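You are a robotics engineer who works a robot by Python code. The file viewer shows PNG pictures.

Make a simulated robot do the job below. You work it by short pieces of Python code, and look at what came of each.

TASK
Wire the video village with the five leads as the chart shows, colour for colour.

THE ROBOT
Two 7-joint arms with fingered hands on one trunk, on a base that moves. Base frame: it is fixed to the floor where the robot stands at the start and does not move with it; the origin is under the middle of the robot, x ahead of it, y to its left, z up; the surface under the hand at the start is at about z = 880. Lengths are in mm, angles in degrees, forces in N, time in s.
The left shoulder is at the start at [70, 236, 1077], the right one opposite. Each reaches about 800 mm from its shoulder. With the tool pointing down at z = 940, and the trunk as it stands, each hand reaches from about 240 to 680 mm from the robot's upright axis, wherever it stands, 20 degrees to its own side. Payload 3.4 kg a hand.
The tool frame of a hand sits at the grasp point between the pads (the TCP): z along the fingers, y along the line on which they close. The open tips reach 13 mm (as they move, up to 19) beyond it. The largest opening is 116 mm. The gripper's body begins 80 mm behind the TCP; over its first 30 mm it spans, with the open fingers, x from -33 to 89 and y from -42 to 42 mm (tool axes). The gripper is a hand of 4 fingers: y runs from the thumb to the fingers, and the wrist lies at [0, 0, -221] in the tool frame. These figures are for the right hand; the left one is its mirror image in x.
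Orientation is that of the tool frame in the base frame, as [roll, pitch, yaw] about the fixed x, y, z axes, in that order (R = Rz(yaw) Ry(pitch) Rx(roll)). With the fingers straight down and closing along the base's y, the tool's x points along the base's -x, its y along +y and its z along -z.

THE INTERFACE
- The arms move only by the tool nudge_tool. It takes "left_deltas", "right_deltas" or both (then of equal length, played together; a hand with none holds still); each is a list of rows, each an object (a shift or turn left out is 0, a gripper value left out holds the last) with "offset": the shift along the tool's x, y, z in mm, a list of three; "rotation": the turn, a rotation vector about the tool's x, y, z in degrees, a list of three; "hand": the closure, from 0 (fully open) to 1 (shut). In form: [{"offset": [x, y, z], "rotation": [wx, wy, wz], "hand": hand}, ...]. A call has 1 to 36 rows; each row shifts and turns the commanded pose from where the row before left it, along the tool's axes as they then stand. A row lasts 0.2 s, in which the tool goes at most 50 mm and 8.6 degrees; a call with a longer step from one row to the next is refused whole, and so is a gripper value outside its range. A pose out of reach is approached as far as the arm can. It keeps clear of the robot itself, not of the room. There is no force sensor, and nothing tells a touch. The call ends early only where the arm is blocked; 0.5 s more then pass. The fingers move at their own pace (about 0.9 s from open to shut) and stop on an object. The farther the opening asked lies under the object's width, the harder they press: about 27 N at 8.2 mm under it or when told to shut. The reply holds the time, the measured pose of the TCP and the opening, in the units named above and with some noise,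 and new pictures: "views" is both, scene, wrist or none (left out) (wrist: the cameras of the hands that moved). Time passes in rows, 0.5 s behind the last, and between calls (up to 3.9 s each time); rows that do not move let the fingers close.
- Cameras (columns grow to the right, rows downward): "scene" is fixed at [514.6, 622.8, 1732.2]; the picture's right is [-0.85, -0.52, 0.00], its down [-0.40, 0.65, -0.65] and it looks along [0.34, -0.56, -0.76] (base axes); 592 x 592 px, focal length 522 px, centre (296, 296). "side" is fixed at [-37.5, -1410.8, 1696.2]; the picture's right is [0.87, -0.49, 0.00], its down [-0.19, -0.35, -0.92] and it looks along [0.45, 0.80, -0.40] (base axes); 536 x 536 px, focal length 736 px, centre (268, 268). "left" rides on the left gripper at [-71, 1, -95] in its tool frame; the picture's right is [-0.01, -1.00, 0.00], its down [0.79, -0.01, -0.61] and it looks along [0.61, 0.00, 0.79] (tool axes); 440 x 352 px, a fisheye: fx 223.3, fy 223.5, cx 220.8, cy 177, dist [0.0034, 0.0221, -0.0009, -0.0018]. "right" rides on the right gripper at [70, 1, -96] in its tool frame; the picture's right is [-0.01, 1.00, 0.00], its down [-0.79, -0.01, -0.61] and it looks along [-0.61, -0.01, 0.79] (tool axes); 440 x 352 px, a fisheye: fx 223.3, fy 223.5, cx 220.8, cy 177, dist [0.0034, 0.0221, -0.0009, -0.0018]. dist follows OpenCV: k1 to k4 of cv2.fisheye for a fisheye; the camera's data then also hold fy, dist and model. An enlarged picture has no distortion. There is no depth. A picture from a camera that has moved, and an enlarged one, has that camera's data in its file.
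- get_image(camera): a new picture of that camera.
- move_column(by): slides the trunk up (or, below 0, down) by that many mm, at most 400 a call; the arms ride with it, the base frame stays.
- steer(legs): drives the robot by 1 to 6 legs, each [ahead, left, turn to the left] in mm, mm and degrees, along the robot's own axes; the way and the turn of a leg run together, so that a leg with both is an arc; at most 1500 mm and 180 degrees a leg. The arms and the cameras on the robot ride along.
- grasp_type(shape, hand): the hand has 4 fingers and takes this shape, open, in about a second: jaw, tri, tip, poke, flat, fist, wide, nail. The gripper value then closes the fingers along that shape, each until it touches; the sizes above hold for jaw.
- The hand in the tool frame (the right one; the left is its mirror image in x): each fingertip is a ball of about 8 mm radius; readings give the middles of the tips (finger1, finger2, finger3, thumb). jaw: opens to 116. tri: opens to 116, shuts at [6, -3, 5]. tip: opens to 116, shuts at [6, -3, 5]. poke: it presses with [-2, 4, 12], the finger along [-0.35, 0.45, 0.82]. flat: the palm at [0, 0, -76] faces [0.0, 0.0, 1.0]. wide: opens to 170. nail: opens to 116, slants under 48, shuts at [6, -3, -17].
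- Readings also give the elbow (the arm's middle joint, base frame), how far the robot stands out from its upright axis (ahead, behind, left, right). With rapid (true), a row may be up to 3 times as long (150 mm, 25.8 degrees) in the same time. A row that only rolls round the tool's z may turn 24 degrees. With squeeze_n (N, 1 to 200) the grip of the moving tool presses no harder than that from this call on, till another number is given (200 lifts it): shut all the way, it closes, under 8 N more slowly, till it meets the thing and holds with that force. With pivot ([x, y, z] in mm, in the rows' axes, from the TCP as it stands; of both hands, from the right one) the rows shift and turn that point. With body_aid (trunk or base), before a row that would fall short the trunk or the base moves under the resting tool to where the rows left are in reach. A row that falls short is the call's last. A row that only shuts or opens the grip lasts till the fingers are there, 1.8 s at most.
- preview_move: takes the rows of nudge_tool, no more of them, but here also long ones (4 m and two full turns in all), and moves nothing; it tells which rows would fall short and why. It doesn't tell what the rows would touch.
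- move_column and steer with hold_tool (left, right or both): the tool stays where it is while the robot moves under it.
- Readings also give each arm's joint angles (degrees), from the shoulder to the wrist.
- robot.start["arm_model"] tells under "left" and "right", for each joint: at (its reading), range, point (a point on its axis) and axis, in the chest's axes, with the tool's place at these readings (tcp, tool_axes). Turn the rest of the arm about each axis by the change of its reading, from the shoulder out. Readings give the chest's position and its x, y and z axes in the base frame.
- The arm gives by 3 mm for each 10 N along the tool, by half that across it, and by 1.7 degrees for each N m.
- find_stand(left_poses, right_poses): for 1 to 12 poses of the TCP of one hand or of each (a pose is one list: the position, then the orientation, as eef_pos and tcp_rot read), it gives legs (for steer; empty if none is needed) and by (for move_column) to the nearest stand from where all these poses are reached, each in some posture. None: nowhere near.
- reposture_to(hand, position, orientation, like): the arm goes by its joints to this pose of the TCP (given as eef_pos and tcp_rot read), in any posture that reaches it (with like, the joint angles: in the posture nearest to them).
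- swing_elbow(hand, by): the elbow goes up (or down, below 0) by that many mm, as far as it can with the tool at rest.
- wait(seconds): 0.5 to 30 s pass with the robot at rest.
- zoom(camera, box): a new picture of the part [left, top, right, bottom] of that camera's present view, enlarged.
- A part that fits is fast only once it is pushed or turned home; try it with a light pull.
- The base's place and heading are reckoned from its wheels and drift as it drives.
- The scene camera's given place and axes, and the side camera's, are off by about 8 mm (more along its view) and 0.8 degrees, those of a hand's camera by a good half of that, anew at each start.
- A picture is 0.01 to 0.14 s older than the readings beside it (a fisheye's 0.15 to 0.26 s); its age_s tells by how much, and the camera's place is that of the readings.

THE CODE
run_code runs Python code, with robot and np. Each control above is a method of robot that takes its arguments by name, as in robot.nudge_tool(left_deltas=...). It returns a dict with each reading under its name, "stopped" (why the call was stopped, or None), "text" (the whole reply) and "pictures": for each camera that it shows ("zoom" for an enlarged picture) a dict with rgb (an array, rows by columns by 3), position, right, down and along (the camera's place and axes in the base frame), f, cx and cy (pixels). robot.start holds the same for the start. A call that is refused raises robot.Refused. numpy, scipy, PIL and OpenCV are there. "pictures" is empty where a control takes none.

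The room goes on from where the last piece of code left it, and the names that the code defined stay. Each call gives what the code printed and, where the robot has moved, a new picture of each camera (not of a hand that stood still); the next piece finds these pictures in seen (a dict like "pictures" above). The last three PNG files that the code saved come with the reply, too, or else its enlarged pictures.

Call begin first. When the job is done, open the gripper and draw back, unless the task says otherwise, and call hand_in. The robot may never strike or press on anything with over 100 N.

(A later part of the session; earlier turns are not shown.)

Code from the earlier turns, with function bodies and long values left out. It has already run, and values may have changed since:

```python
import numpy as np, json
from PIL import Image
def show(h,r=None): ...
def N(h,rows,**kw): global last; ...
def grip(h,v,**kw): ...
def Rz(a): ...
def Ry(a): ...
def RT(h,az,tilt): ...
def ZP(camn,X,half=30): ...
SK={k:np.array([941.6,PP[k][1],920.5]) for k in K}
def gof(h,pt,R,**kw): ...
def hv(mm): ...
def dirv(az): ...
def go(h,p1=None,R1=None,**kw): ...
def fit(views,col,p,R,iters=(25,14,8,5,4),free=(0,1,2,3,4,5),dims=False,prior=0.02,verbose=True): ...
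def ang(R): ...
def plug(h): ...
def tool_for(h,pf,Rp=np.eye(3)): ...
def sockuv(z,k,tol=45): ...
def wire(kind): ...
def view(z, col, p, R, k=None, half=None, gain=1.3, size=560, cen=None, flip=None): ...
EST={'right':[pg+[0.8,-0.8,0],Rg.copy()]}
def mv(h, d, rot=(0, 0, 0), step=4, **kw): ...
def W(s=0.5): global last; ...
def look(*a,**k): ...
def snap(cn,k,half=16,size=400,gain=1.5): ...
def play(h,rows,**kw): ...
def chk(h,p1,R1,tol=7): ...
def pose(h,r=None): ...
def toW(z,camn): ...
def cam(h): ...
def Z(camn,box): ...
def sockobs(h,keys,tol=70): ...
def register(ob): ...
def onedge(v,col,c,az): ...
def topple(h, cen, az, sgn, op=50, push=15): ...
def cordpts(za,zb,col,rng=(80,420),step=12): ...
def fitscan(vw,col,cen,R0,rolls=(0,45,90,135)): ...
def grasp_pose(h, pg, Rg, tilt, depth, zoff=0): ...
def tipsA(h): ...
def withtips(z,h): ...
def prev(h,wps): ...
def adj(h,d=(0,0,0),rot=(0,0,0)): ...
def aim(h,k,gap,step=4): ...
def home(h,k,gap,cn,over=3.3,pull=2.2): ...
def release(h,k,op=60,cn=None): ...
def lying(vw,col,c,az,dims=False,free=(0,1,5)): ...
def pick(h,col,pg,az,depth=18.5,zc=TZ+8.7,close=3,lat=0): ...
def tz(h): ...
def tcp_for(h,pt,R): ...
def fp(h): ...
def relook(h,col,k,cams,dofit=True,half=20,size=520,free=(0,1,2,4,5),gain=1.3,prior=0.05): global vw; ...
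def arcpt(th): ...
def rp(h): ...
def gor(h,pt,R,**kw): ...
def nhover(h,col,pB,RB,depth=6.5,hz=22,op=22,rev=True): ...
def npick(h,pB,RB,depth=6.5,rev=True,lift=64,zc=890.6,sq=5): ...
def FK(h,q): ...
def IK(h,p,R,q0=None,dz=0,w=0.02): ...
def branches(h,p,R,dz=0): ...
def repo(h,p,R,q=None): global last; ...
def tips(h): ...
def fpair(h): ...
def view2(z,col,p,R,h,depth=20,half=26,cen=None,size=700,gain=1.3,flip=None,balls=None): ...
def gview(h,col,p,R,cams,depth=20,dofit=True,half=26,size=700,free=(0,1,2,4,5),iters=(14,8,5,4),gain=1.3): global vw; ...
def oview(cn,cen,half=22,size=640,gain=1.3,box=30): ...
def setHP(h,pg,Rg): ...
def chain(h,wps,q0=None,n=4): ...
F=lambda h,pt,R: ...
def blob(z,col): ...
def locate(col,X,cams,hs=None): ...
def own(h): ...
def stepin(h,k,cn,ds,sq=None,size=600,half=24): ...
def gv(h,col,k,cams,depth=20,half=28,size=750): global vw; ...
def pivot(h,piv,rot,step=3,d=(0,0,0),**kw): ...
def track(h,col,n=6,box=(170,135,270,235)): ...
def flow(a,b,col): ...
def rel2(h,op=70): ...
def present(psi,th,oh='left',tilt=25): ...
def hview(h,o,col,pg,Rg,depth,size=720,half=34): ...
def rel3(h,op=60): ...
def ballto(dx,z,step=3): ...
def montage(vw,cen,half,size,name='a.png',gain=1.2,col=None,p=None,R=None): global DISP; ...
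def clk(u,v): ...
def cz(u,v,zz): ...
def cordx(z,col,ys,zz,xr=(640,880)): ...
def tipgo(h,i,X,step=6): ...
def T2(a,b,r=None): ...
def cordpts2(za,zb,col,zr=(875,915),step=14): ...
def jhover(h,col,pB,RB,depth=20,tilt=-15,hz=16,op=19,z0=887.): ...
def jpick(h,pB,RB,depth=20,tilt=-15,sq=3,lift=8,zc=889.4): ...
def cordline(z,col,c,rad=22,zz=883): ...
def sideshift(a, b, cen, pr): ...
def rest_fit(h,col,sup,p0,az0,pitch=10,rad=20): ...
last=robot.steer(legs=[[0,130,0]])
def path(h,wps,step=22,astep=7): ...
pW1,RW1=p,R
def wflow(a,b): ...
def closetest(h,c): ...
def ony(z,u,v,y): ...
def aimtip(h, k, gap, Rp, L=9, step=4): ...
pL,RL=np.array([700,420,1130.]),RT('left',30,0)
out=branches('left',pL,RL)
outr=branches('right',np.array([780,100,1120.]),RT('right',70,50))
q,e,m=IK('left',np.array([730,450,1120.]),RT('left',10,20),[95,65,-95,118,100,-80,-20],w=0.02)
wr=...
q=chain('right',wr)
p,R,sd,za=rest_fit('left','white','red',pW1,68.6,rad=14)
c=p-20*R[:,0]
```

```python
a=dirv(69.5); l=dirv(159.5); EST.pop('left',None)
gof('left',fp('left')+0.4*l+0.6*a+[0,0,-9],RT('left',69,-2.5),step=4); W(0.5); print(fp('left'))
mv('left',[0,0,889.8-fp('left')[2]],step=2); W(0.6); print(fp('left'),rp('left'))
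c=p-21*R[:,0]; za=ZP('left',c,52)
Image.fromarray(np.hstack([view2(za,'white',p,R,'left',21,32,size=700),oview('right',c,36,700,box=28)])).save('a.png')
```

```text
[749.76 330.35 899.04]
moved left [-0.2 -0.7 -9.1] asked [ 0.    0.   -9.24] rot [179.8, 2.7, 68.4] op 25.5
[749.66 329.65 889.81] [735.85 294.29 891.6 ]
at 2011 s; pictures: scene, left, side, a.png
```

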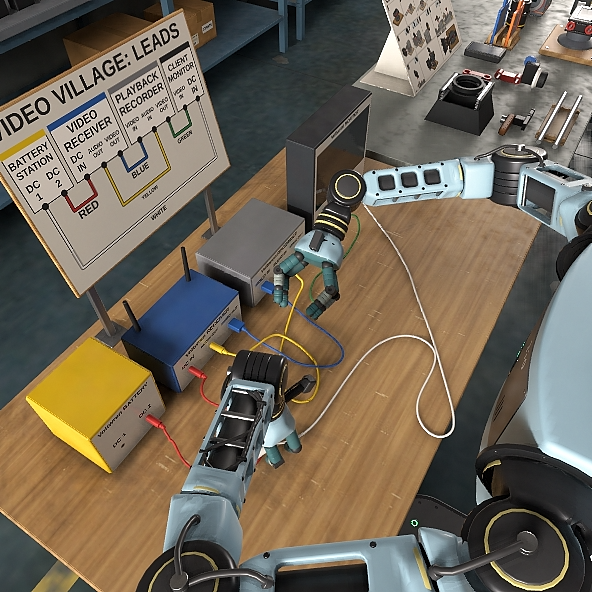

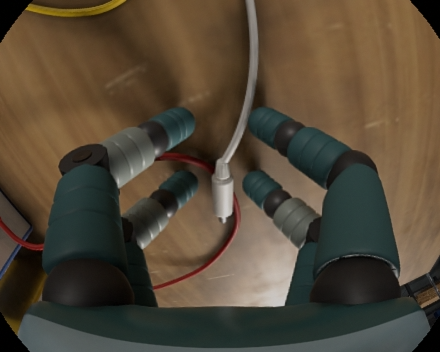

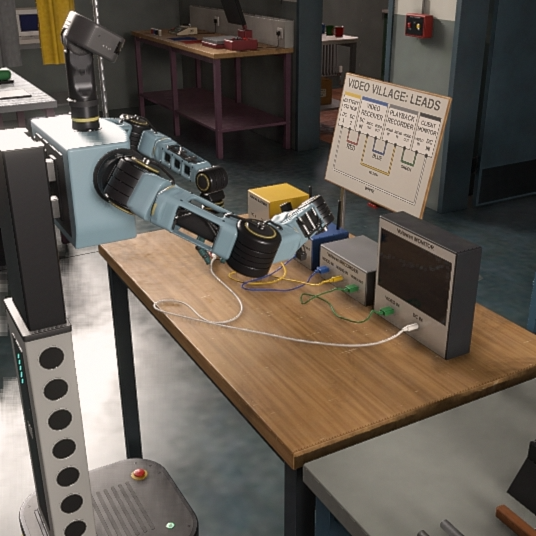

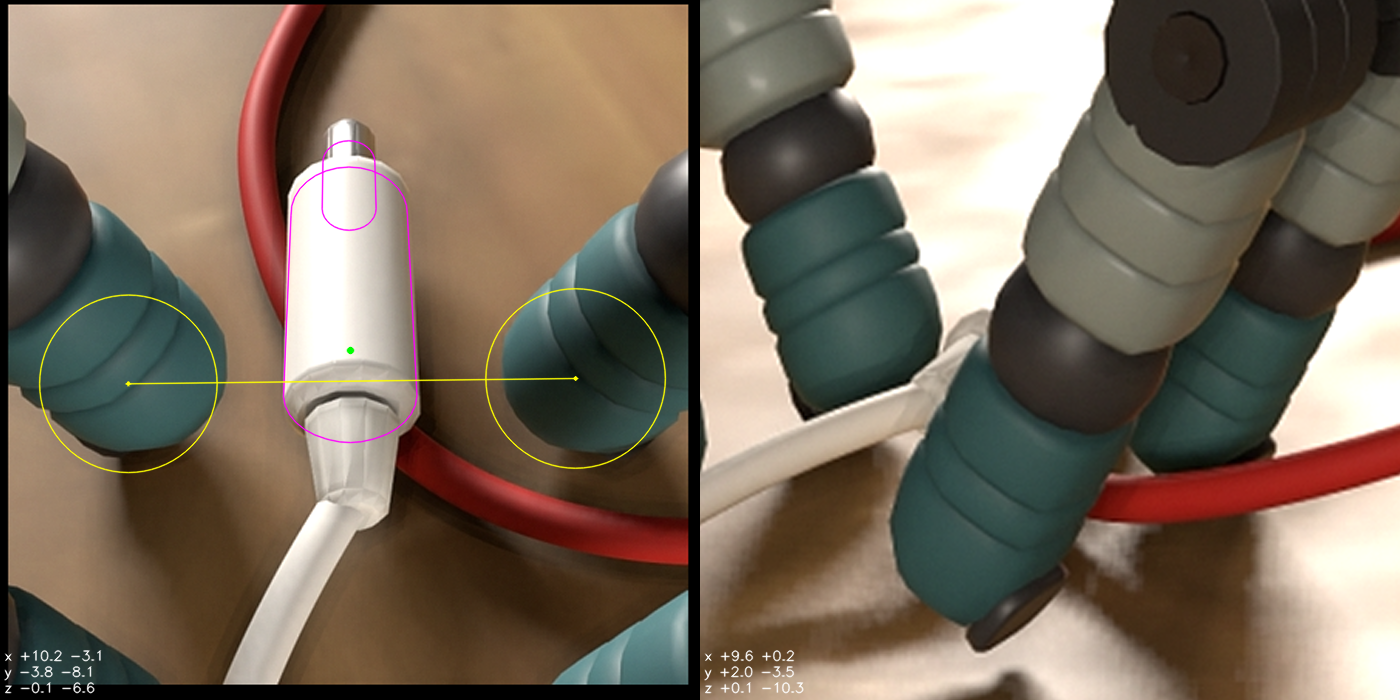

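```python
mv('left',2.4*a+1.2*l,step=2); W(0.6); z0=ZP('left',c,52); r0=oview('right',c,24,500,box=28); print(fp('left'))
mv('left',[0,0,-1.2],step=1); W(0.6); z1=ZP('left',c,52); r1=oview('right',c,24,500,box=28); print(fp('left'))
Image.fromarray(np.hstack([view2(z1,'white',p,R,'left',21,32,size=500),r0,r1])).save('a.png')
```

```text
moved left [ 1.08  3.71 -1.4 ] asked [-0.28  2.67  0.  ] rot [179.7, 2.7, 68.3] op 25.5
[750.64 333.65 888.21]
moved left [-0.3 -0.  -0.1] asked [ 0.   0.  -1.2] rot [179.8, 2.7, 68.4] op 25.4
[750.19 333.67 888.41]
at 2015 s; pictures: scene, left, side, a.png
```

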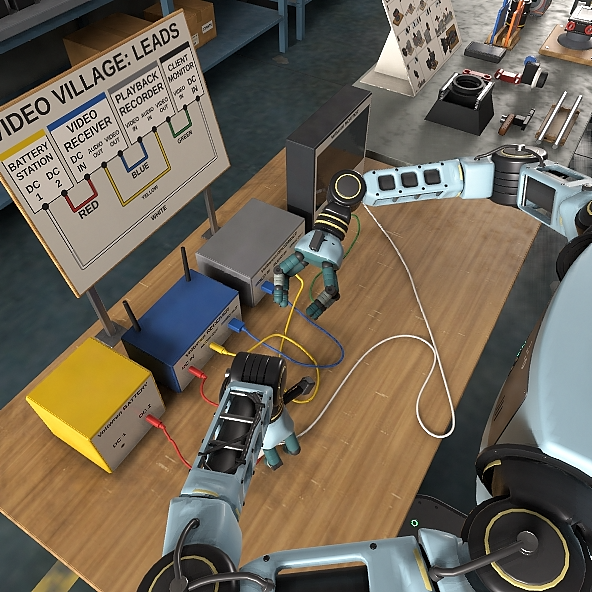

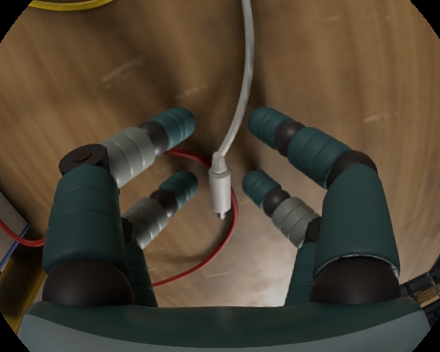

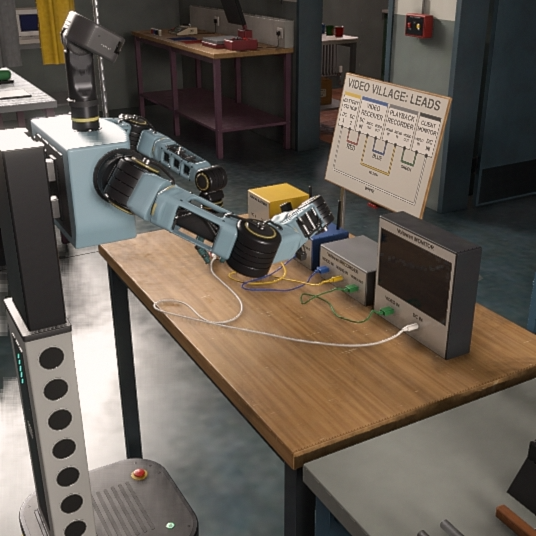

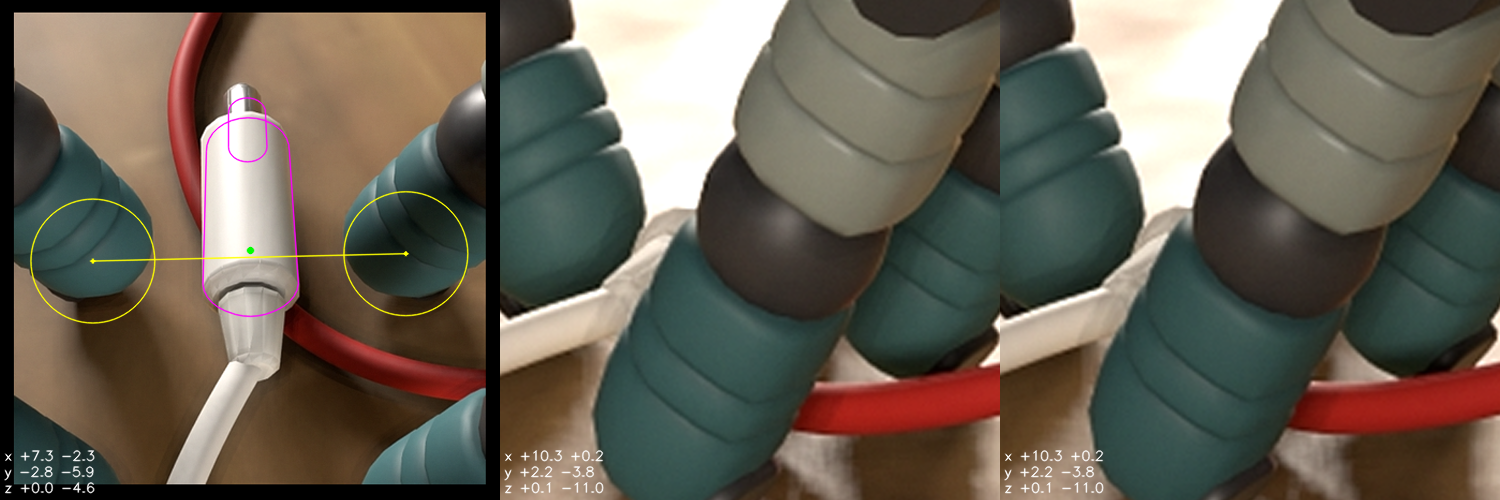

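```python
mv('left',[0,0,1.1],step=1.2)
closetest('left',c)
```

```text
moved left [ 0.2 -0.6  2. ] asked [0.  0.  1.1] rot [179.9, 2.7, 68.4] op 24.9
[[-19.0, 8.9, 7.0], [18.5, 12.7, 5.3], [18.9, -11.9, 3.6], [-19.2, -8.5, 6.4]] [750.41 333.16 890.21]
moved left [ 0.1  0.3 10.6] asked [ 0.  0. 12.] rot [179.7, 2.7, 68.4] op 0.0
[[-19.0, 8.9, 7.0], [18.5, 12.7, 5.3], [18.9, -11.9, 3.6], [-19.2, -8.5, 6.4]] [750.31 333.46 901.11]
[[-18.4, 7.7, 6.5], [18.7, 11.6, 4.1], [18.9, -11.3, 3.3], [-19.8, -7.0, 6.5]]
[-4.53  4.93]
[-4.56  4.94]
[-4.37  1.96]
at 2026 s; pictures: scene, left, side, a.png
```

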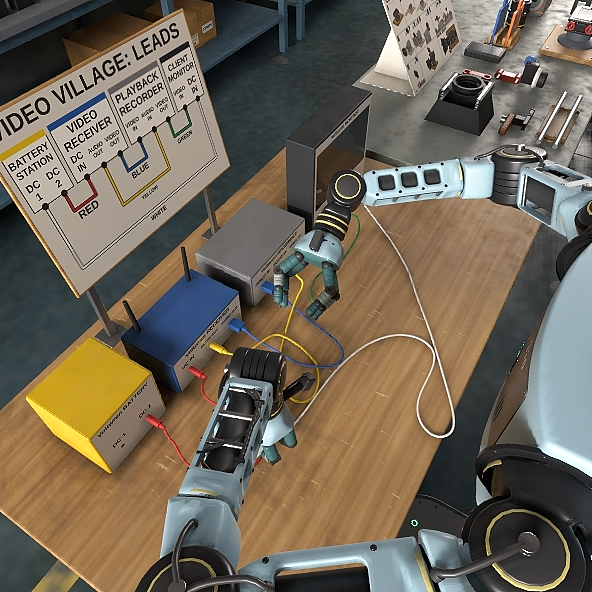

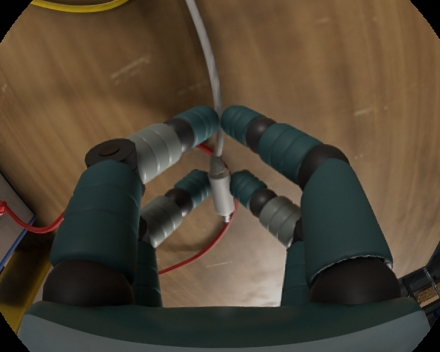

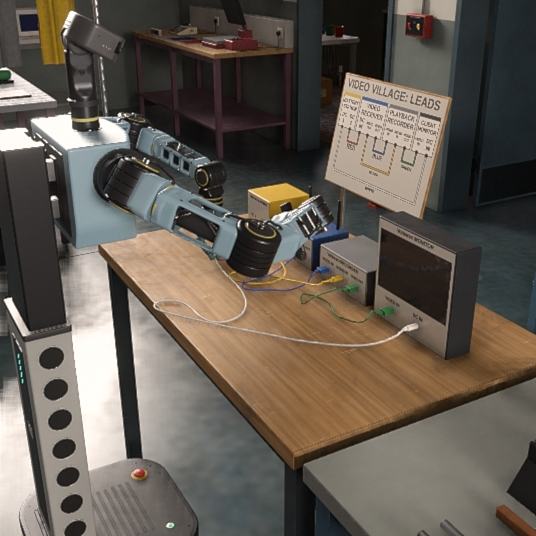

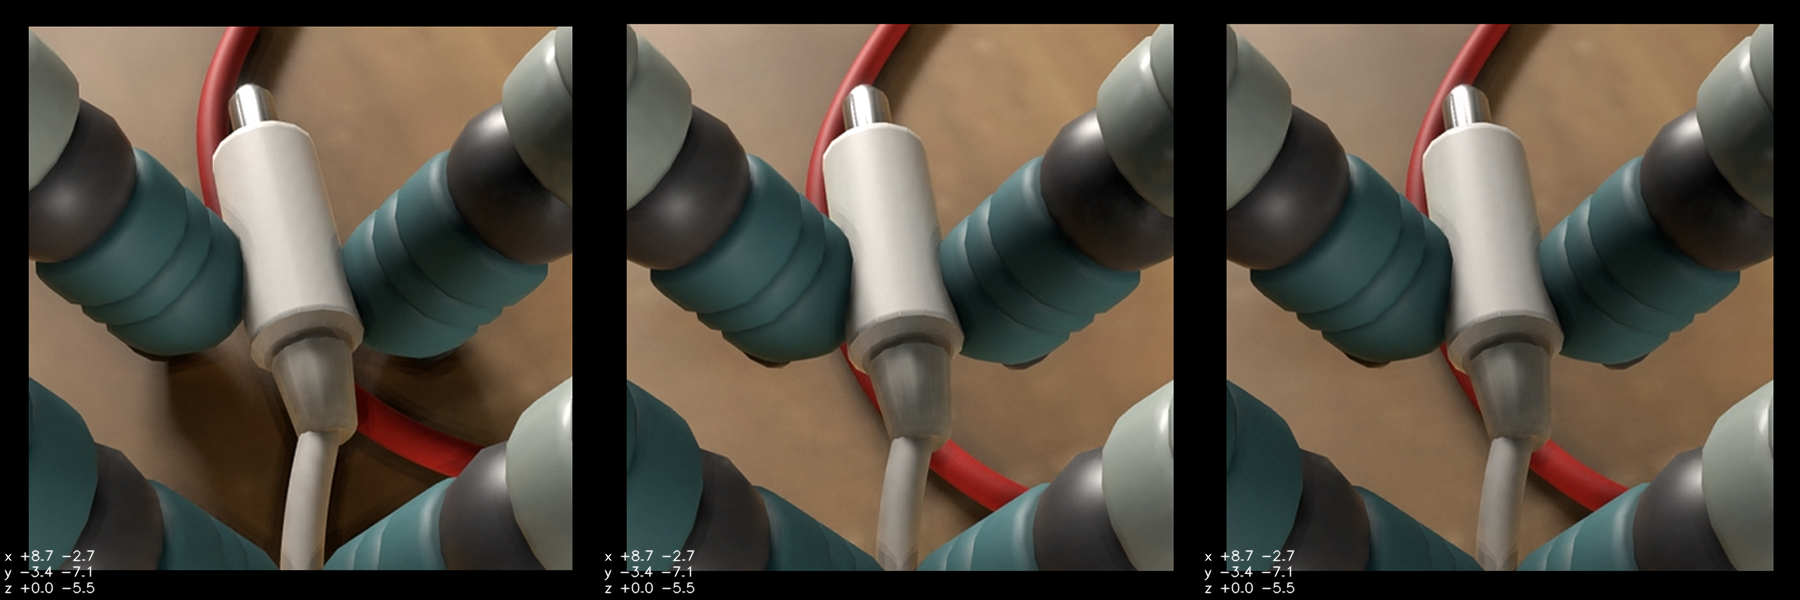

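```python
N('left',[{}],squeeze_n=10); W(0.5)
Rp=Rz(76)@Ry(8.5); p0=fp('left')+20.5*Rp[:,0]+[0,0,-0.5]
za=ZP('left',fp('left'),50); p,R=fit([za],'white',p0,Rp,iters=(25,14,8,5,4),free=(0,1,5))
Rp=Rz(ang(R)[0])@Ry(8.5); EST['left']=[fp('left')+20.5*Rp[:,0]+[0,0,-0.5],Rp]; setHP('left',*EST['left'])
wl=[F('left',[755,350,930],RT('left',62,0)),F('left',[780,430,942],RT('left',30,3)),tool_for('left',SK['DC1']+[-65,5,16])]
q=chain('left',wl+[tool_for('left',SK['DC1'])])
path('left',wl,step=16); W(0.5); print(last['left_fingertips'])
wr=[(np.array([835,230,1015.]),RT('right',86,66)),(np.array([858,320,1000.]),RT('right',82,70))]
grip('right',hv(36)); path('right',wr,step=25); W(0.6); show('right')
EST['left']=list(plug('left')); aim('left','DC1',26,step=6)
look('left','white','DC1',['right','left'],half=30,size=800)
```

```text
white front [755.18 356.71 897.06] az 73.6 pitch(up) -8.5 roll -0.3 n [57] rms 0.26 
[39.34 -1.74  7.07] [4.9  5.78 0.07]
[746. 333. 934.] [ 82.  45. -99. 113.  79. -79.  41.] err 0.0 margin 31 elb [ 611.  599. 1218.]
[763. 420. 945.] [  85.   59. -100.  114.   79.  -78.   -3.] err 0.0 margin 30 elb [ 564.  645. 1231.]
[837. 462. 940.] [ 84.  56. -98.  97.  81. -73. -52.] err 0.0 margin 33 elb [ 574.  637. 1227.]
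[902. 457. 924.] [ 81.  43. -95.  76.  83. -72. -61.] err 0.0 margin 42 elb [ 615.  593. 1213.]
[[-18.6, 9.4, 5.7], [19.0, 11.4, 5.8], [18.8, -10.7, 4.7], [-19.3, -6.7, 5.3]]
right [859.1, 318.8, 1002.4] [179.8, 70.1, -98.5] op 36.0 J [55.9, 22.0, -73.1, 79.9, 114.4, -31.6, -151.3] elb [628.5, -120.1, 1107.4] stop None
moved left [ 41.73  -4.84 -20.4 ] asked [ 41.15  -5.65 -18.24] rot [-179.6, -6.3, -5.3] op 0.0
right [ 1.34 -0.27  1.34]
left [0.2  0.38 0.27]
est [-26.   0.   0.] [-0. -0. -0.]
at 2039 s; pictures: scene, right, left, side, a.png
```

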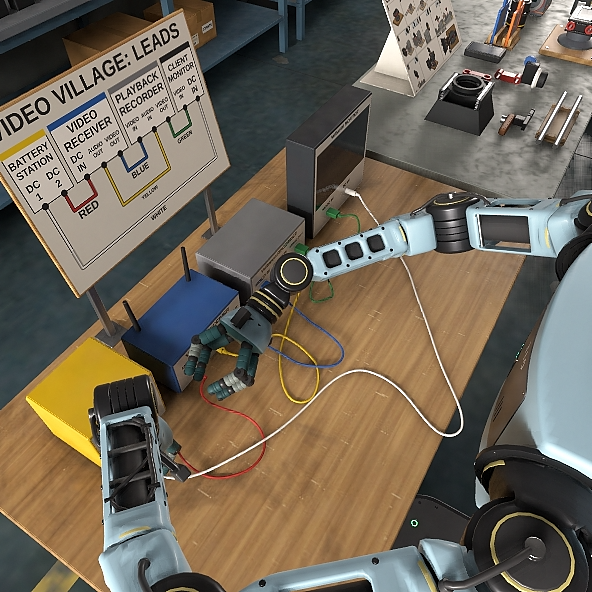

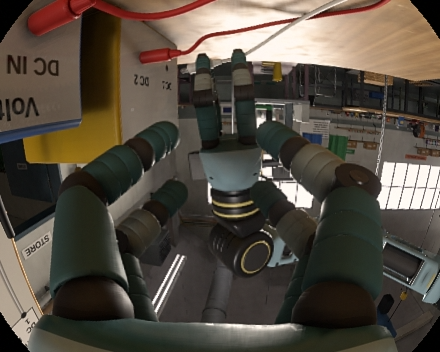

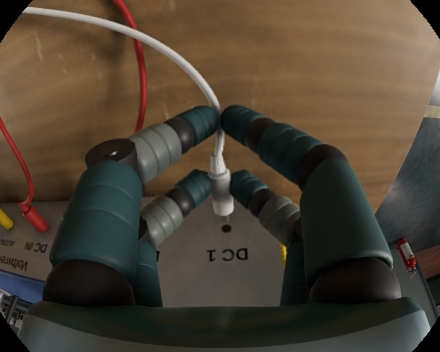

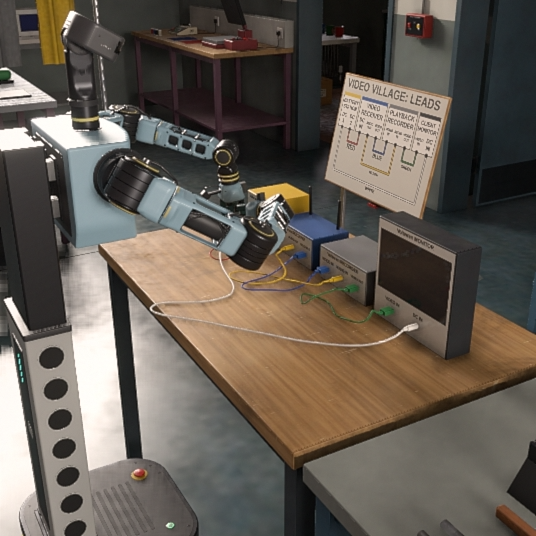

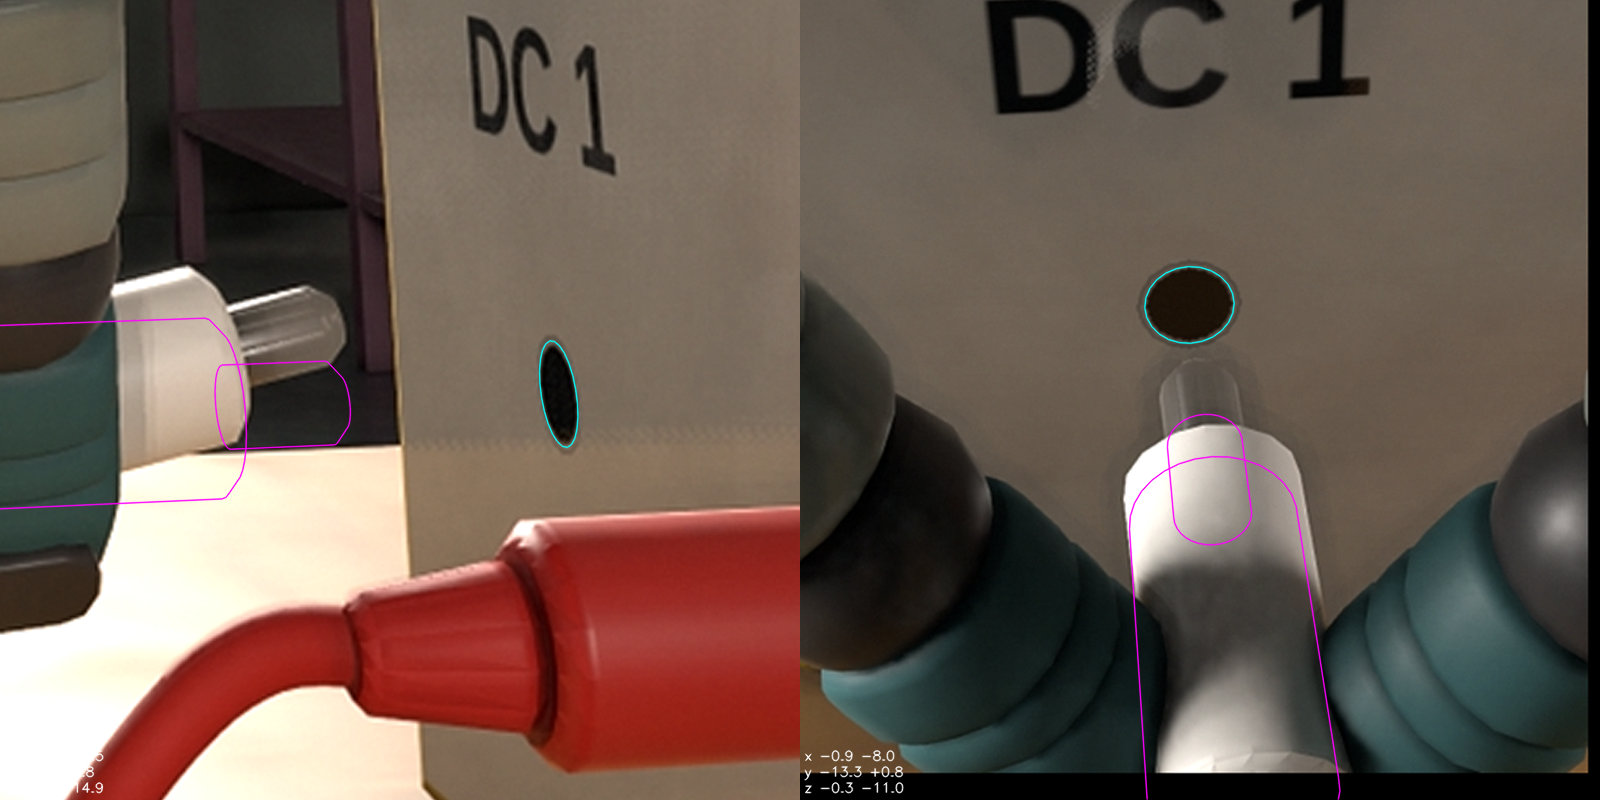

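```python
adj('left',(-0.4,0,3.3),(0,-10.3,0))
aimtip('left','DC1',5.0,EST['left'][1],step=3)
look('left','white','DC1',['right','left'],half=20,size=800)
```

```text
moved left [13.21 -1.82 -4.1 ] asked [12.55  0.   -4.91] rot [-179.6, -6.1, -5.5] op 0.0
right [ 1.42 -0.33  1.18]
left [0.65 1.76 0.81]
est [-13.85   0.    -1.61] [-0.  10.3 -0. ]
at 2041 s; pictures: scene, left, side, a.png
```

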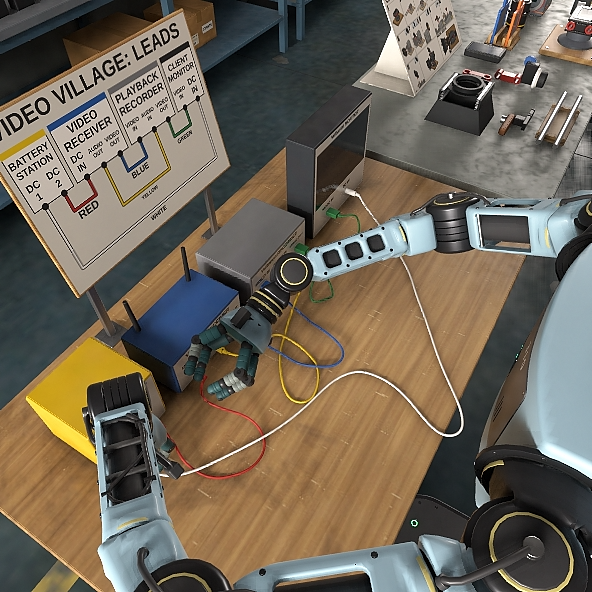

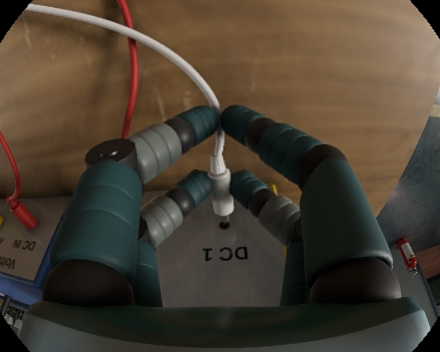

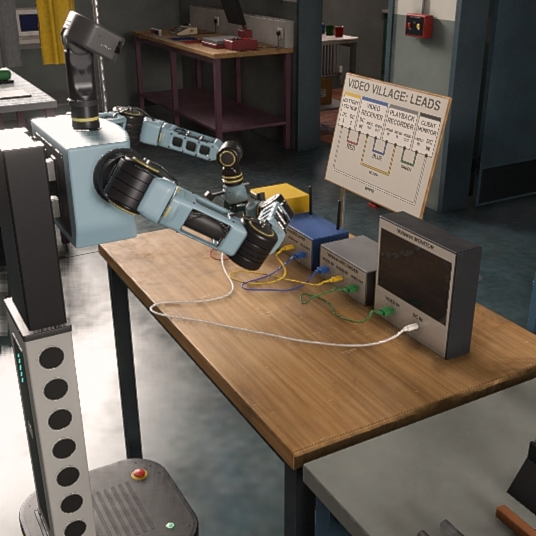

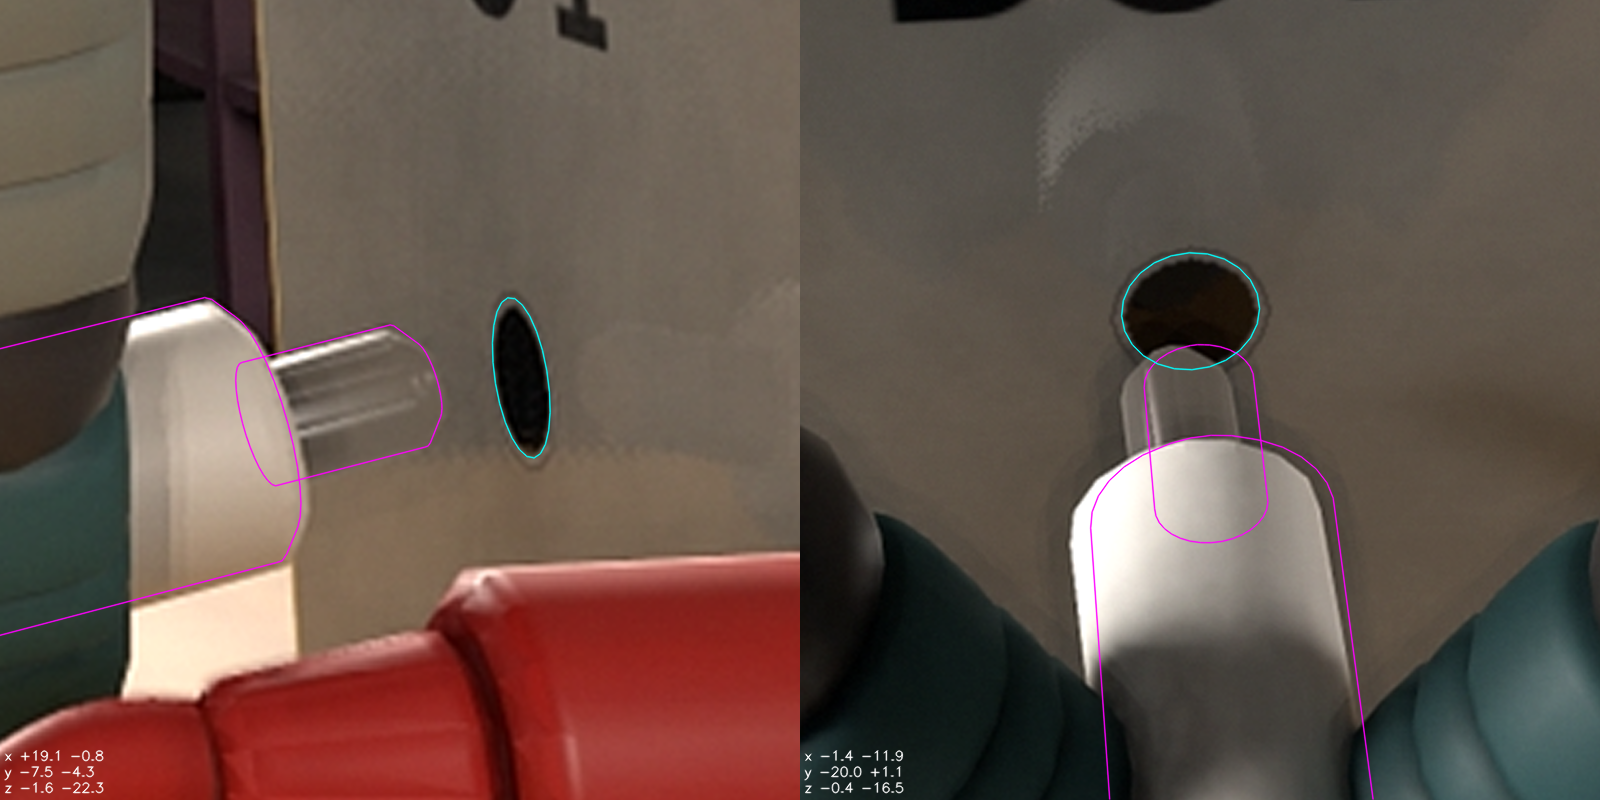

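```python
adj('left',(0.5,0.85,-0.4),(0,0,1.8))
aimtip('left','DC1',0.5,Ry(-10.3),step=2)
look('left','white','DC1',['right','left'],half=20,size=800,fresh=False)
```

```text
moved left [ 3.6   0.22 -0.5 ] asked [4.01 0.37 0.4 ] rot [-179.5, -6.0, -7.2] op 0.0
right None
no socket
left None
est [-9.35  0.   -1.61] [-0.  10.3 -0. ]
at 2043 s; pictures: scene, left, side, a.png
```

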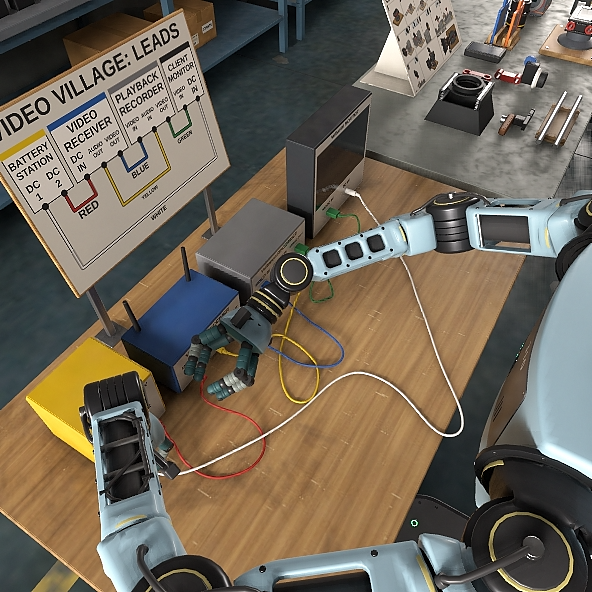

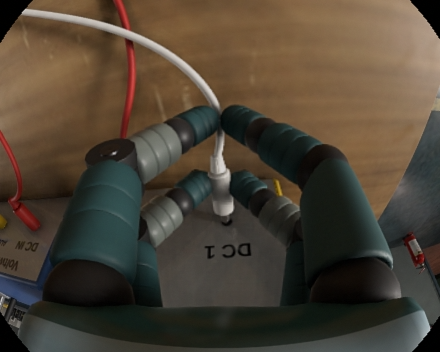

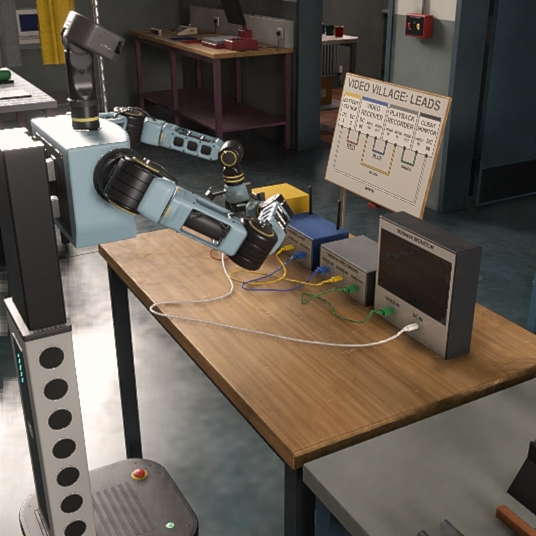

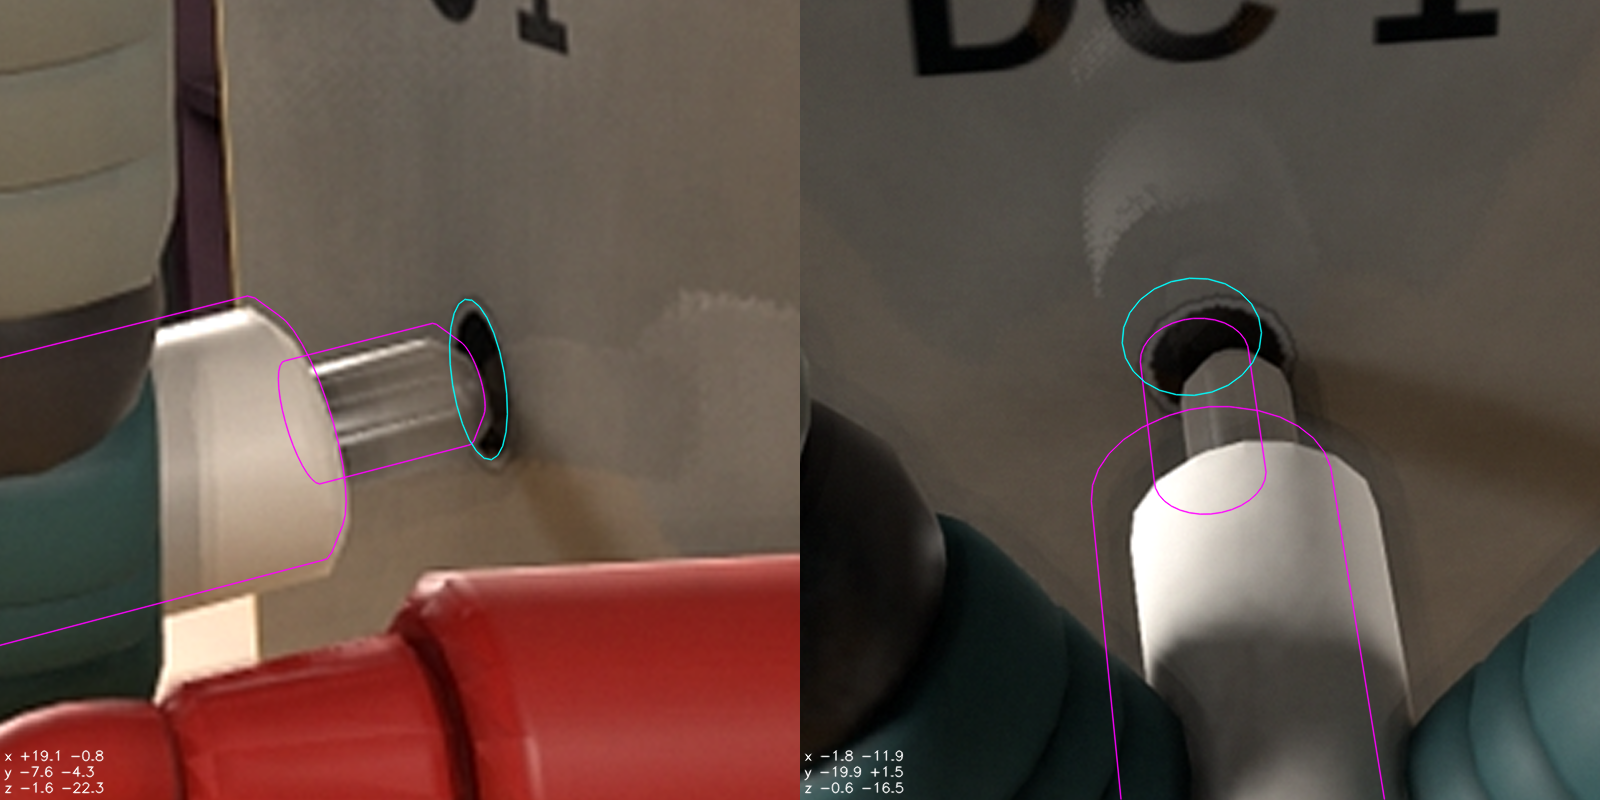

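```python
mv('left',[0.2,0.65,0.45],step=1); W(0.5)
stepin('left','DC1','right',[[3.1,0,0.55],[0.3,0,2.2],[0.1,0,2.0]],sq=[7,6,6],half=24); print(pose('left')[0])
```

```text
moved left [0.69 0.9  0.1 ] asked [0.2  0.65 0.45] rot [-179.7, -6.0, -7.2] op 0.0
moved left [0.9  0.61 0.7 ] asked [3.1  0.   0.55] rot [-179.7, -6.0, -7.2] op 0.0
moved left [-0.99 -1.51  2.6 ] asked [0.3 0.  2.2] rot [-179.7, -5.9, -7.2] op 0.0
moved left [1.49 1.31 2.1 ] asked [0.1 0.  2. ] rot [-179.7, -5.8, -7.3] op 0.0
2048.8 [[-18.6, 9.4, 5.7], [19.0, 11.4, 5.8], [18.8, -10.7, 4.7], [-19.3, -6.7, 5.3]]
[895.32 457.81 922.5 ]
at 2049 s; pictures: scene, left, side, a.png
```

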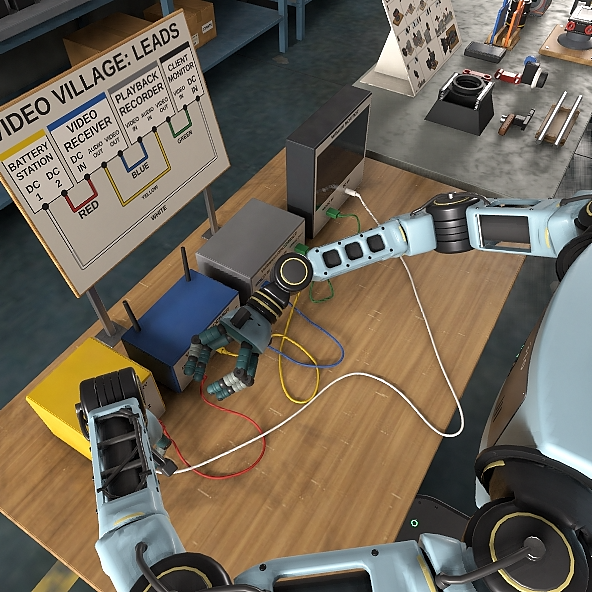

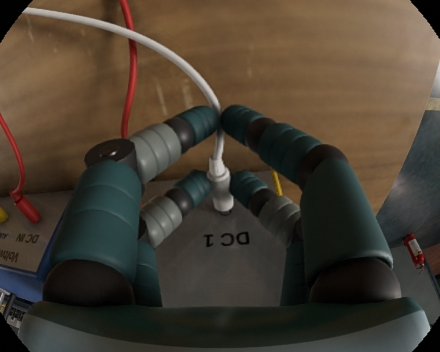

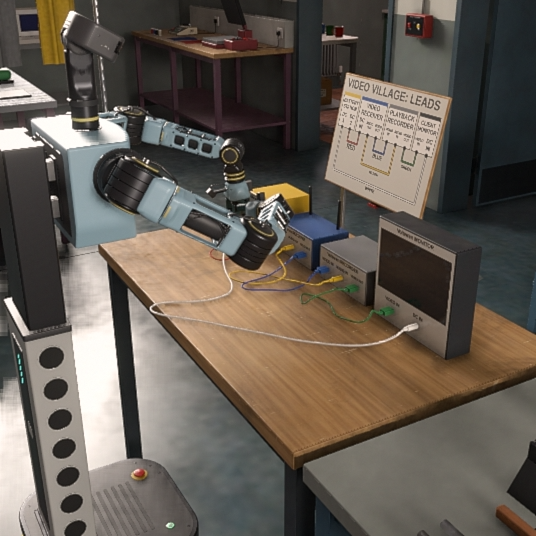

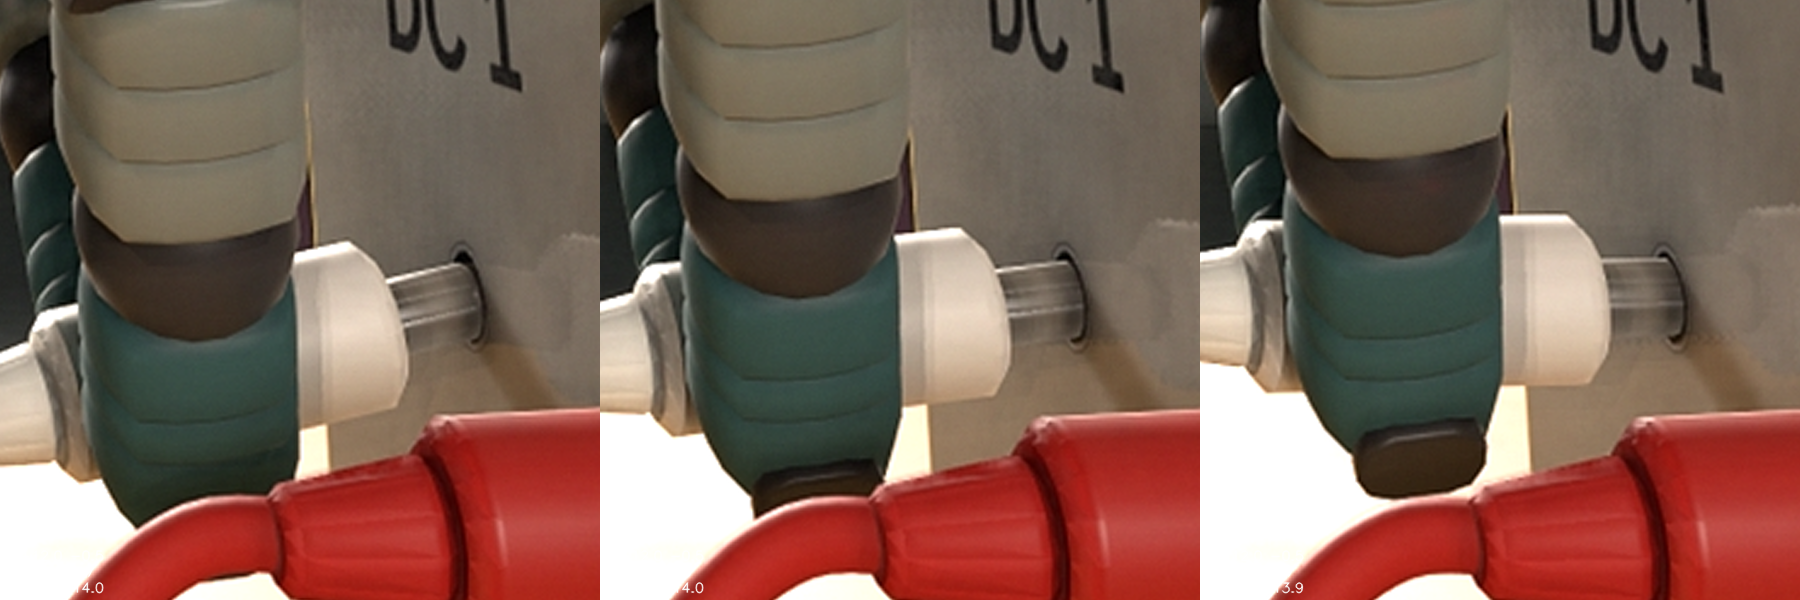

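```python
stepin('left','DC1','right',[[2.2,0,-0.4],[2.5,0,0],[2.5,0,0]],sq=[18,24,24],half=24); print(pose('left')[0])
```

```text
moved left [ 1.5  -0.39  0.4 ] asked [ 2.2  0.  -0.4] rot [-179.7, -5.8, -7.3] op 0.0
moved left [ 0.5  0.8 -1.3] asked [2.5 0.  0. ] rot [-179.7, -5.7, -7.2] op 0.0
moved left [ 0.71 -0.9   0.5 ] asked [2.5 0.  0. ] rot [-179.8, -5.8, -7.2] op 0.0
2053.0 [[-18.8, 8.3, 4.4], [19.0, 10.9, 3.3], [19.2, -10.4, 4.3], [-19.3, -6.7, 5.3]]
[898.12 457.33 921.9 ]
at 2053 s; pictures: scene, left, side, a.png
```

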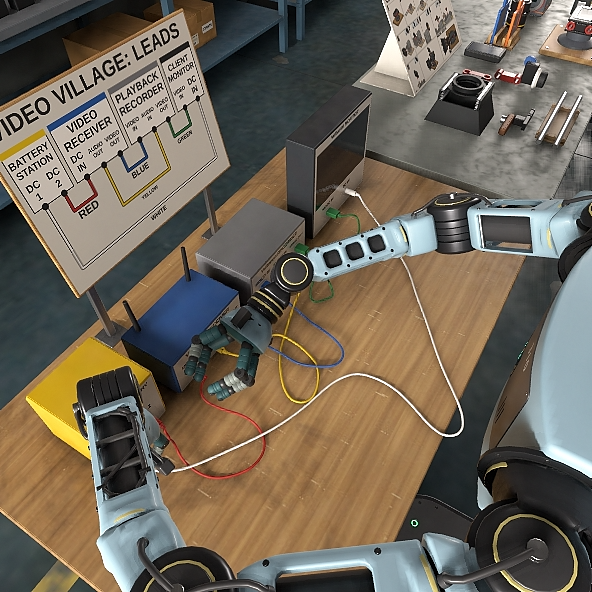

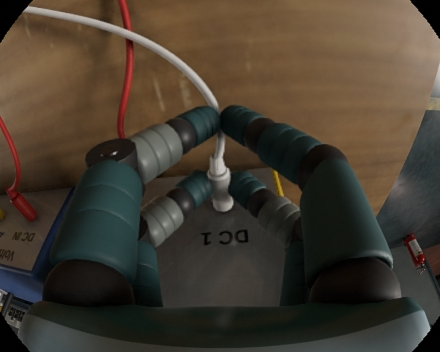

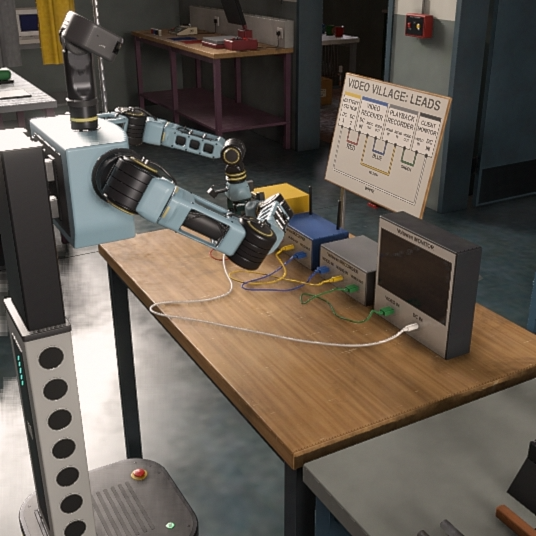

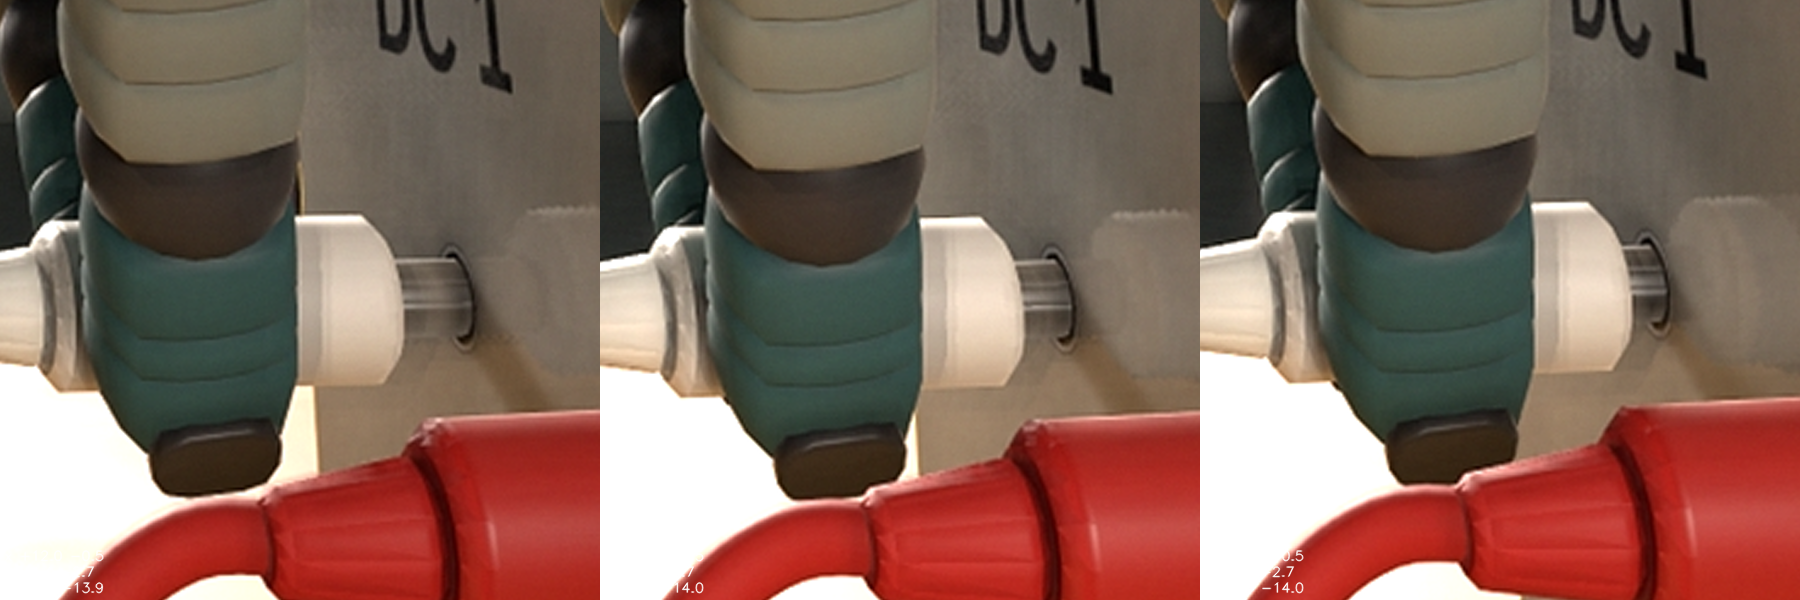

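```python
stepin('left','DC1','right',[[2.2,0,0],[2.0,0,0],[1.8,0,0]],sq=[25,25,25],half=24); print(pose('left')[0])
```

```text
moved left [ 4.89  1.63 -0.5 ] asked [2.2 0.  0. ] rot [-179.8, -5.7, -7.1] op 0.0
moved left [ 0.5 -0.2 -0.1] asked [2. 0. 0.] rot [-179.8, -5.7, -7.1] op 0.0
moved left [0.2 0.1 0. ] asked [1.8 0.  0. ] rot [-179.8, -5.7, -7.1] op 0.0
2057.2 [[-18.8, 8.3, 4.4], [18.7, 11.3, 4.9], [19.2, -10.4, 4.3], [-19.3, -6.7, 5.3]]
[904.32 457.77 922.1 ]
at 2057 s; pictures: scene, left, side, a.png
```

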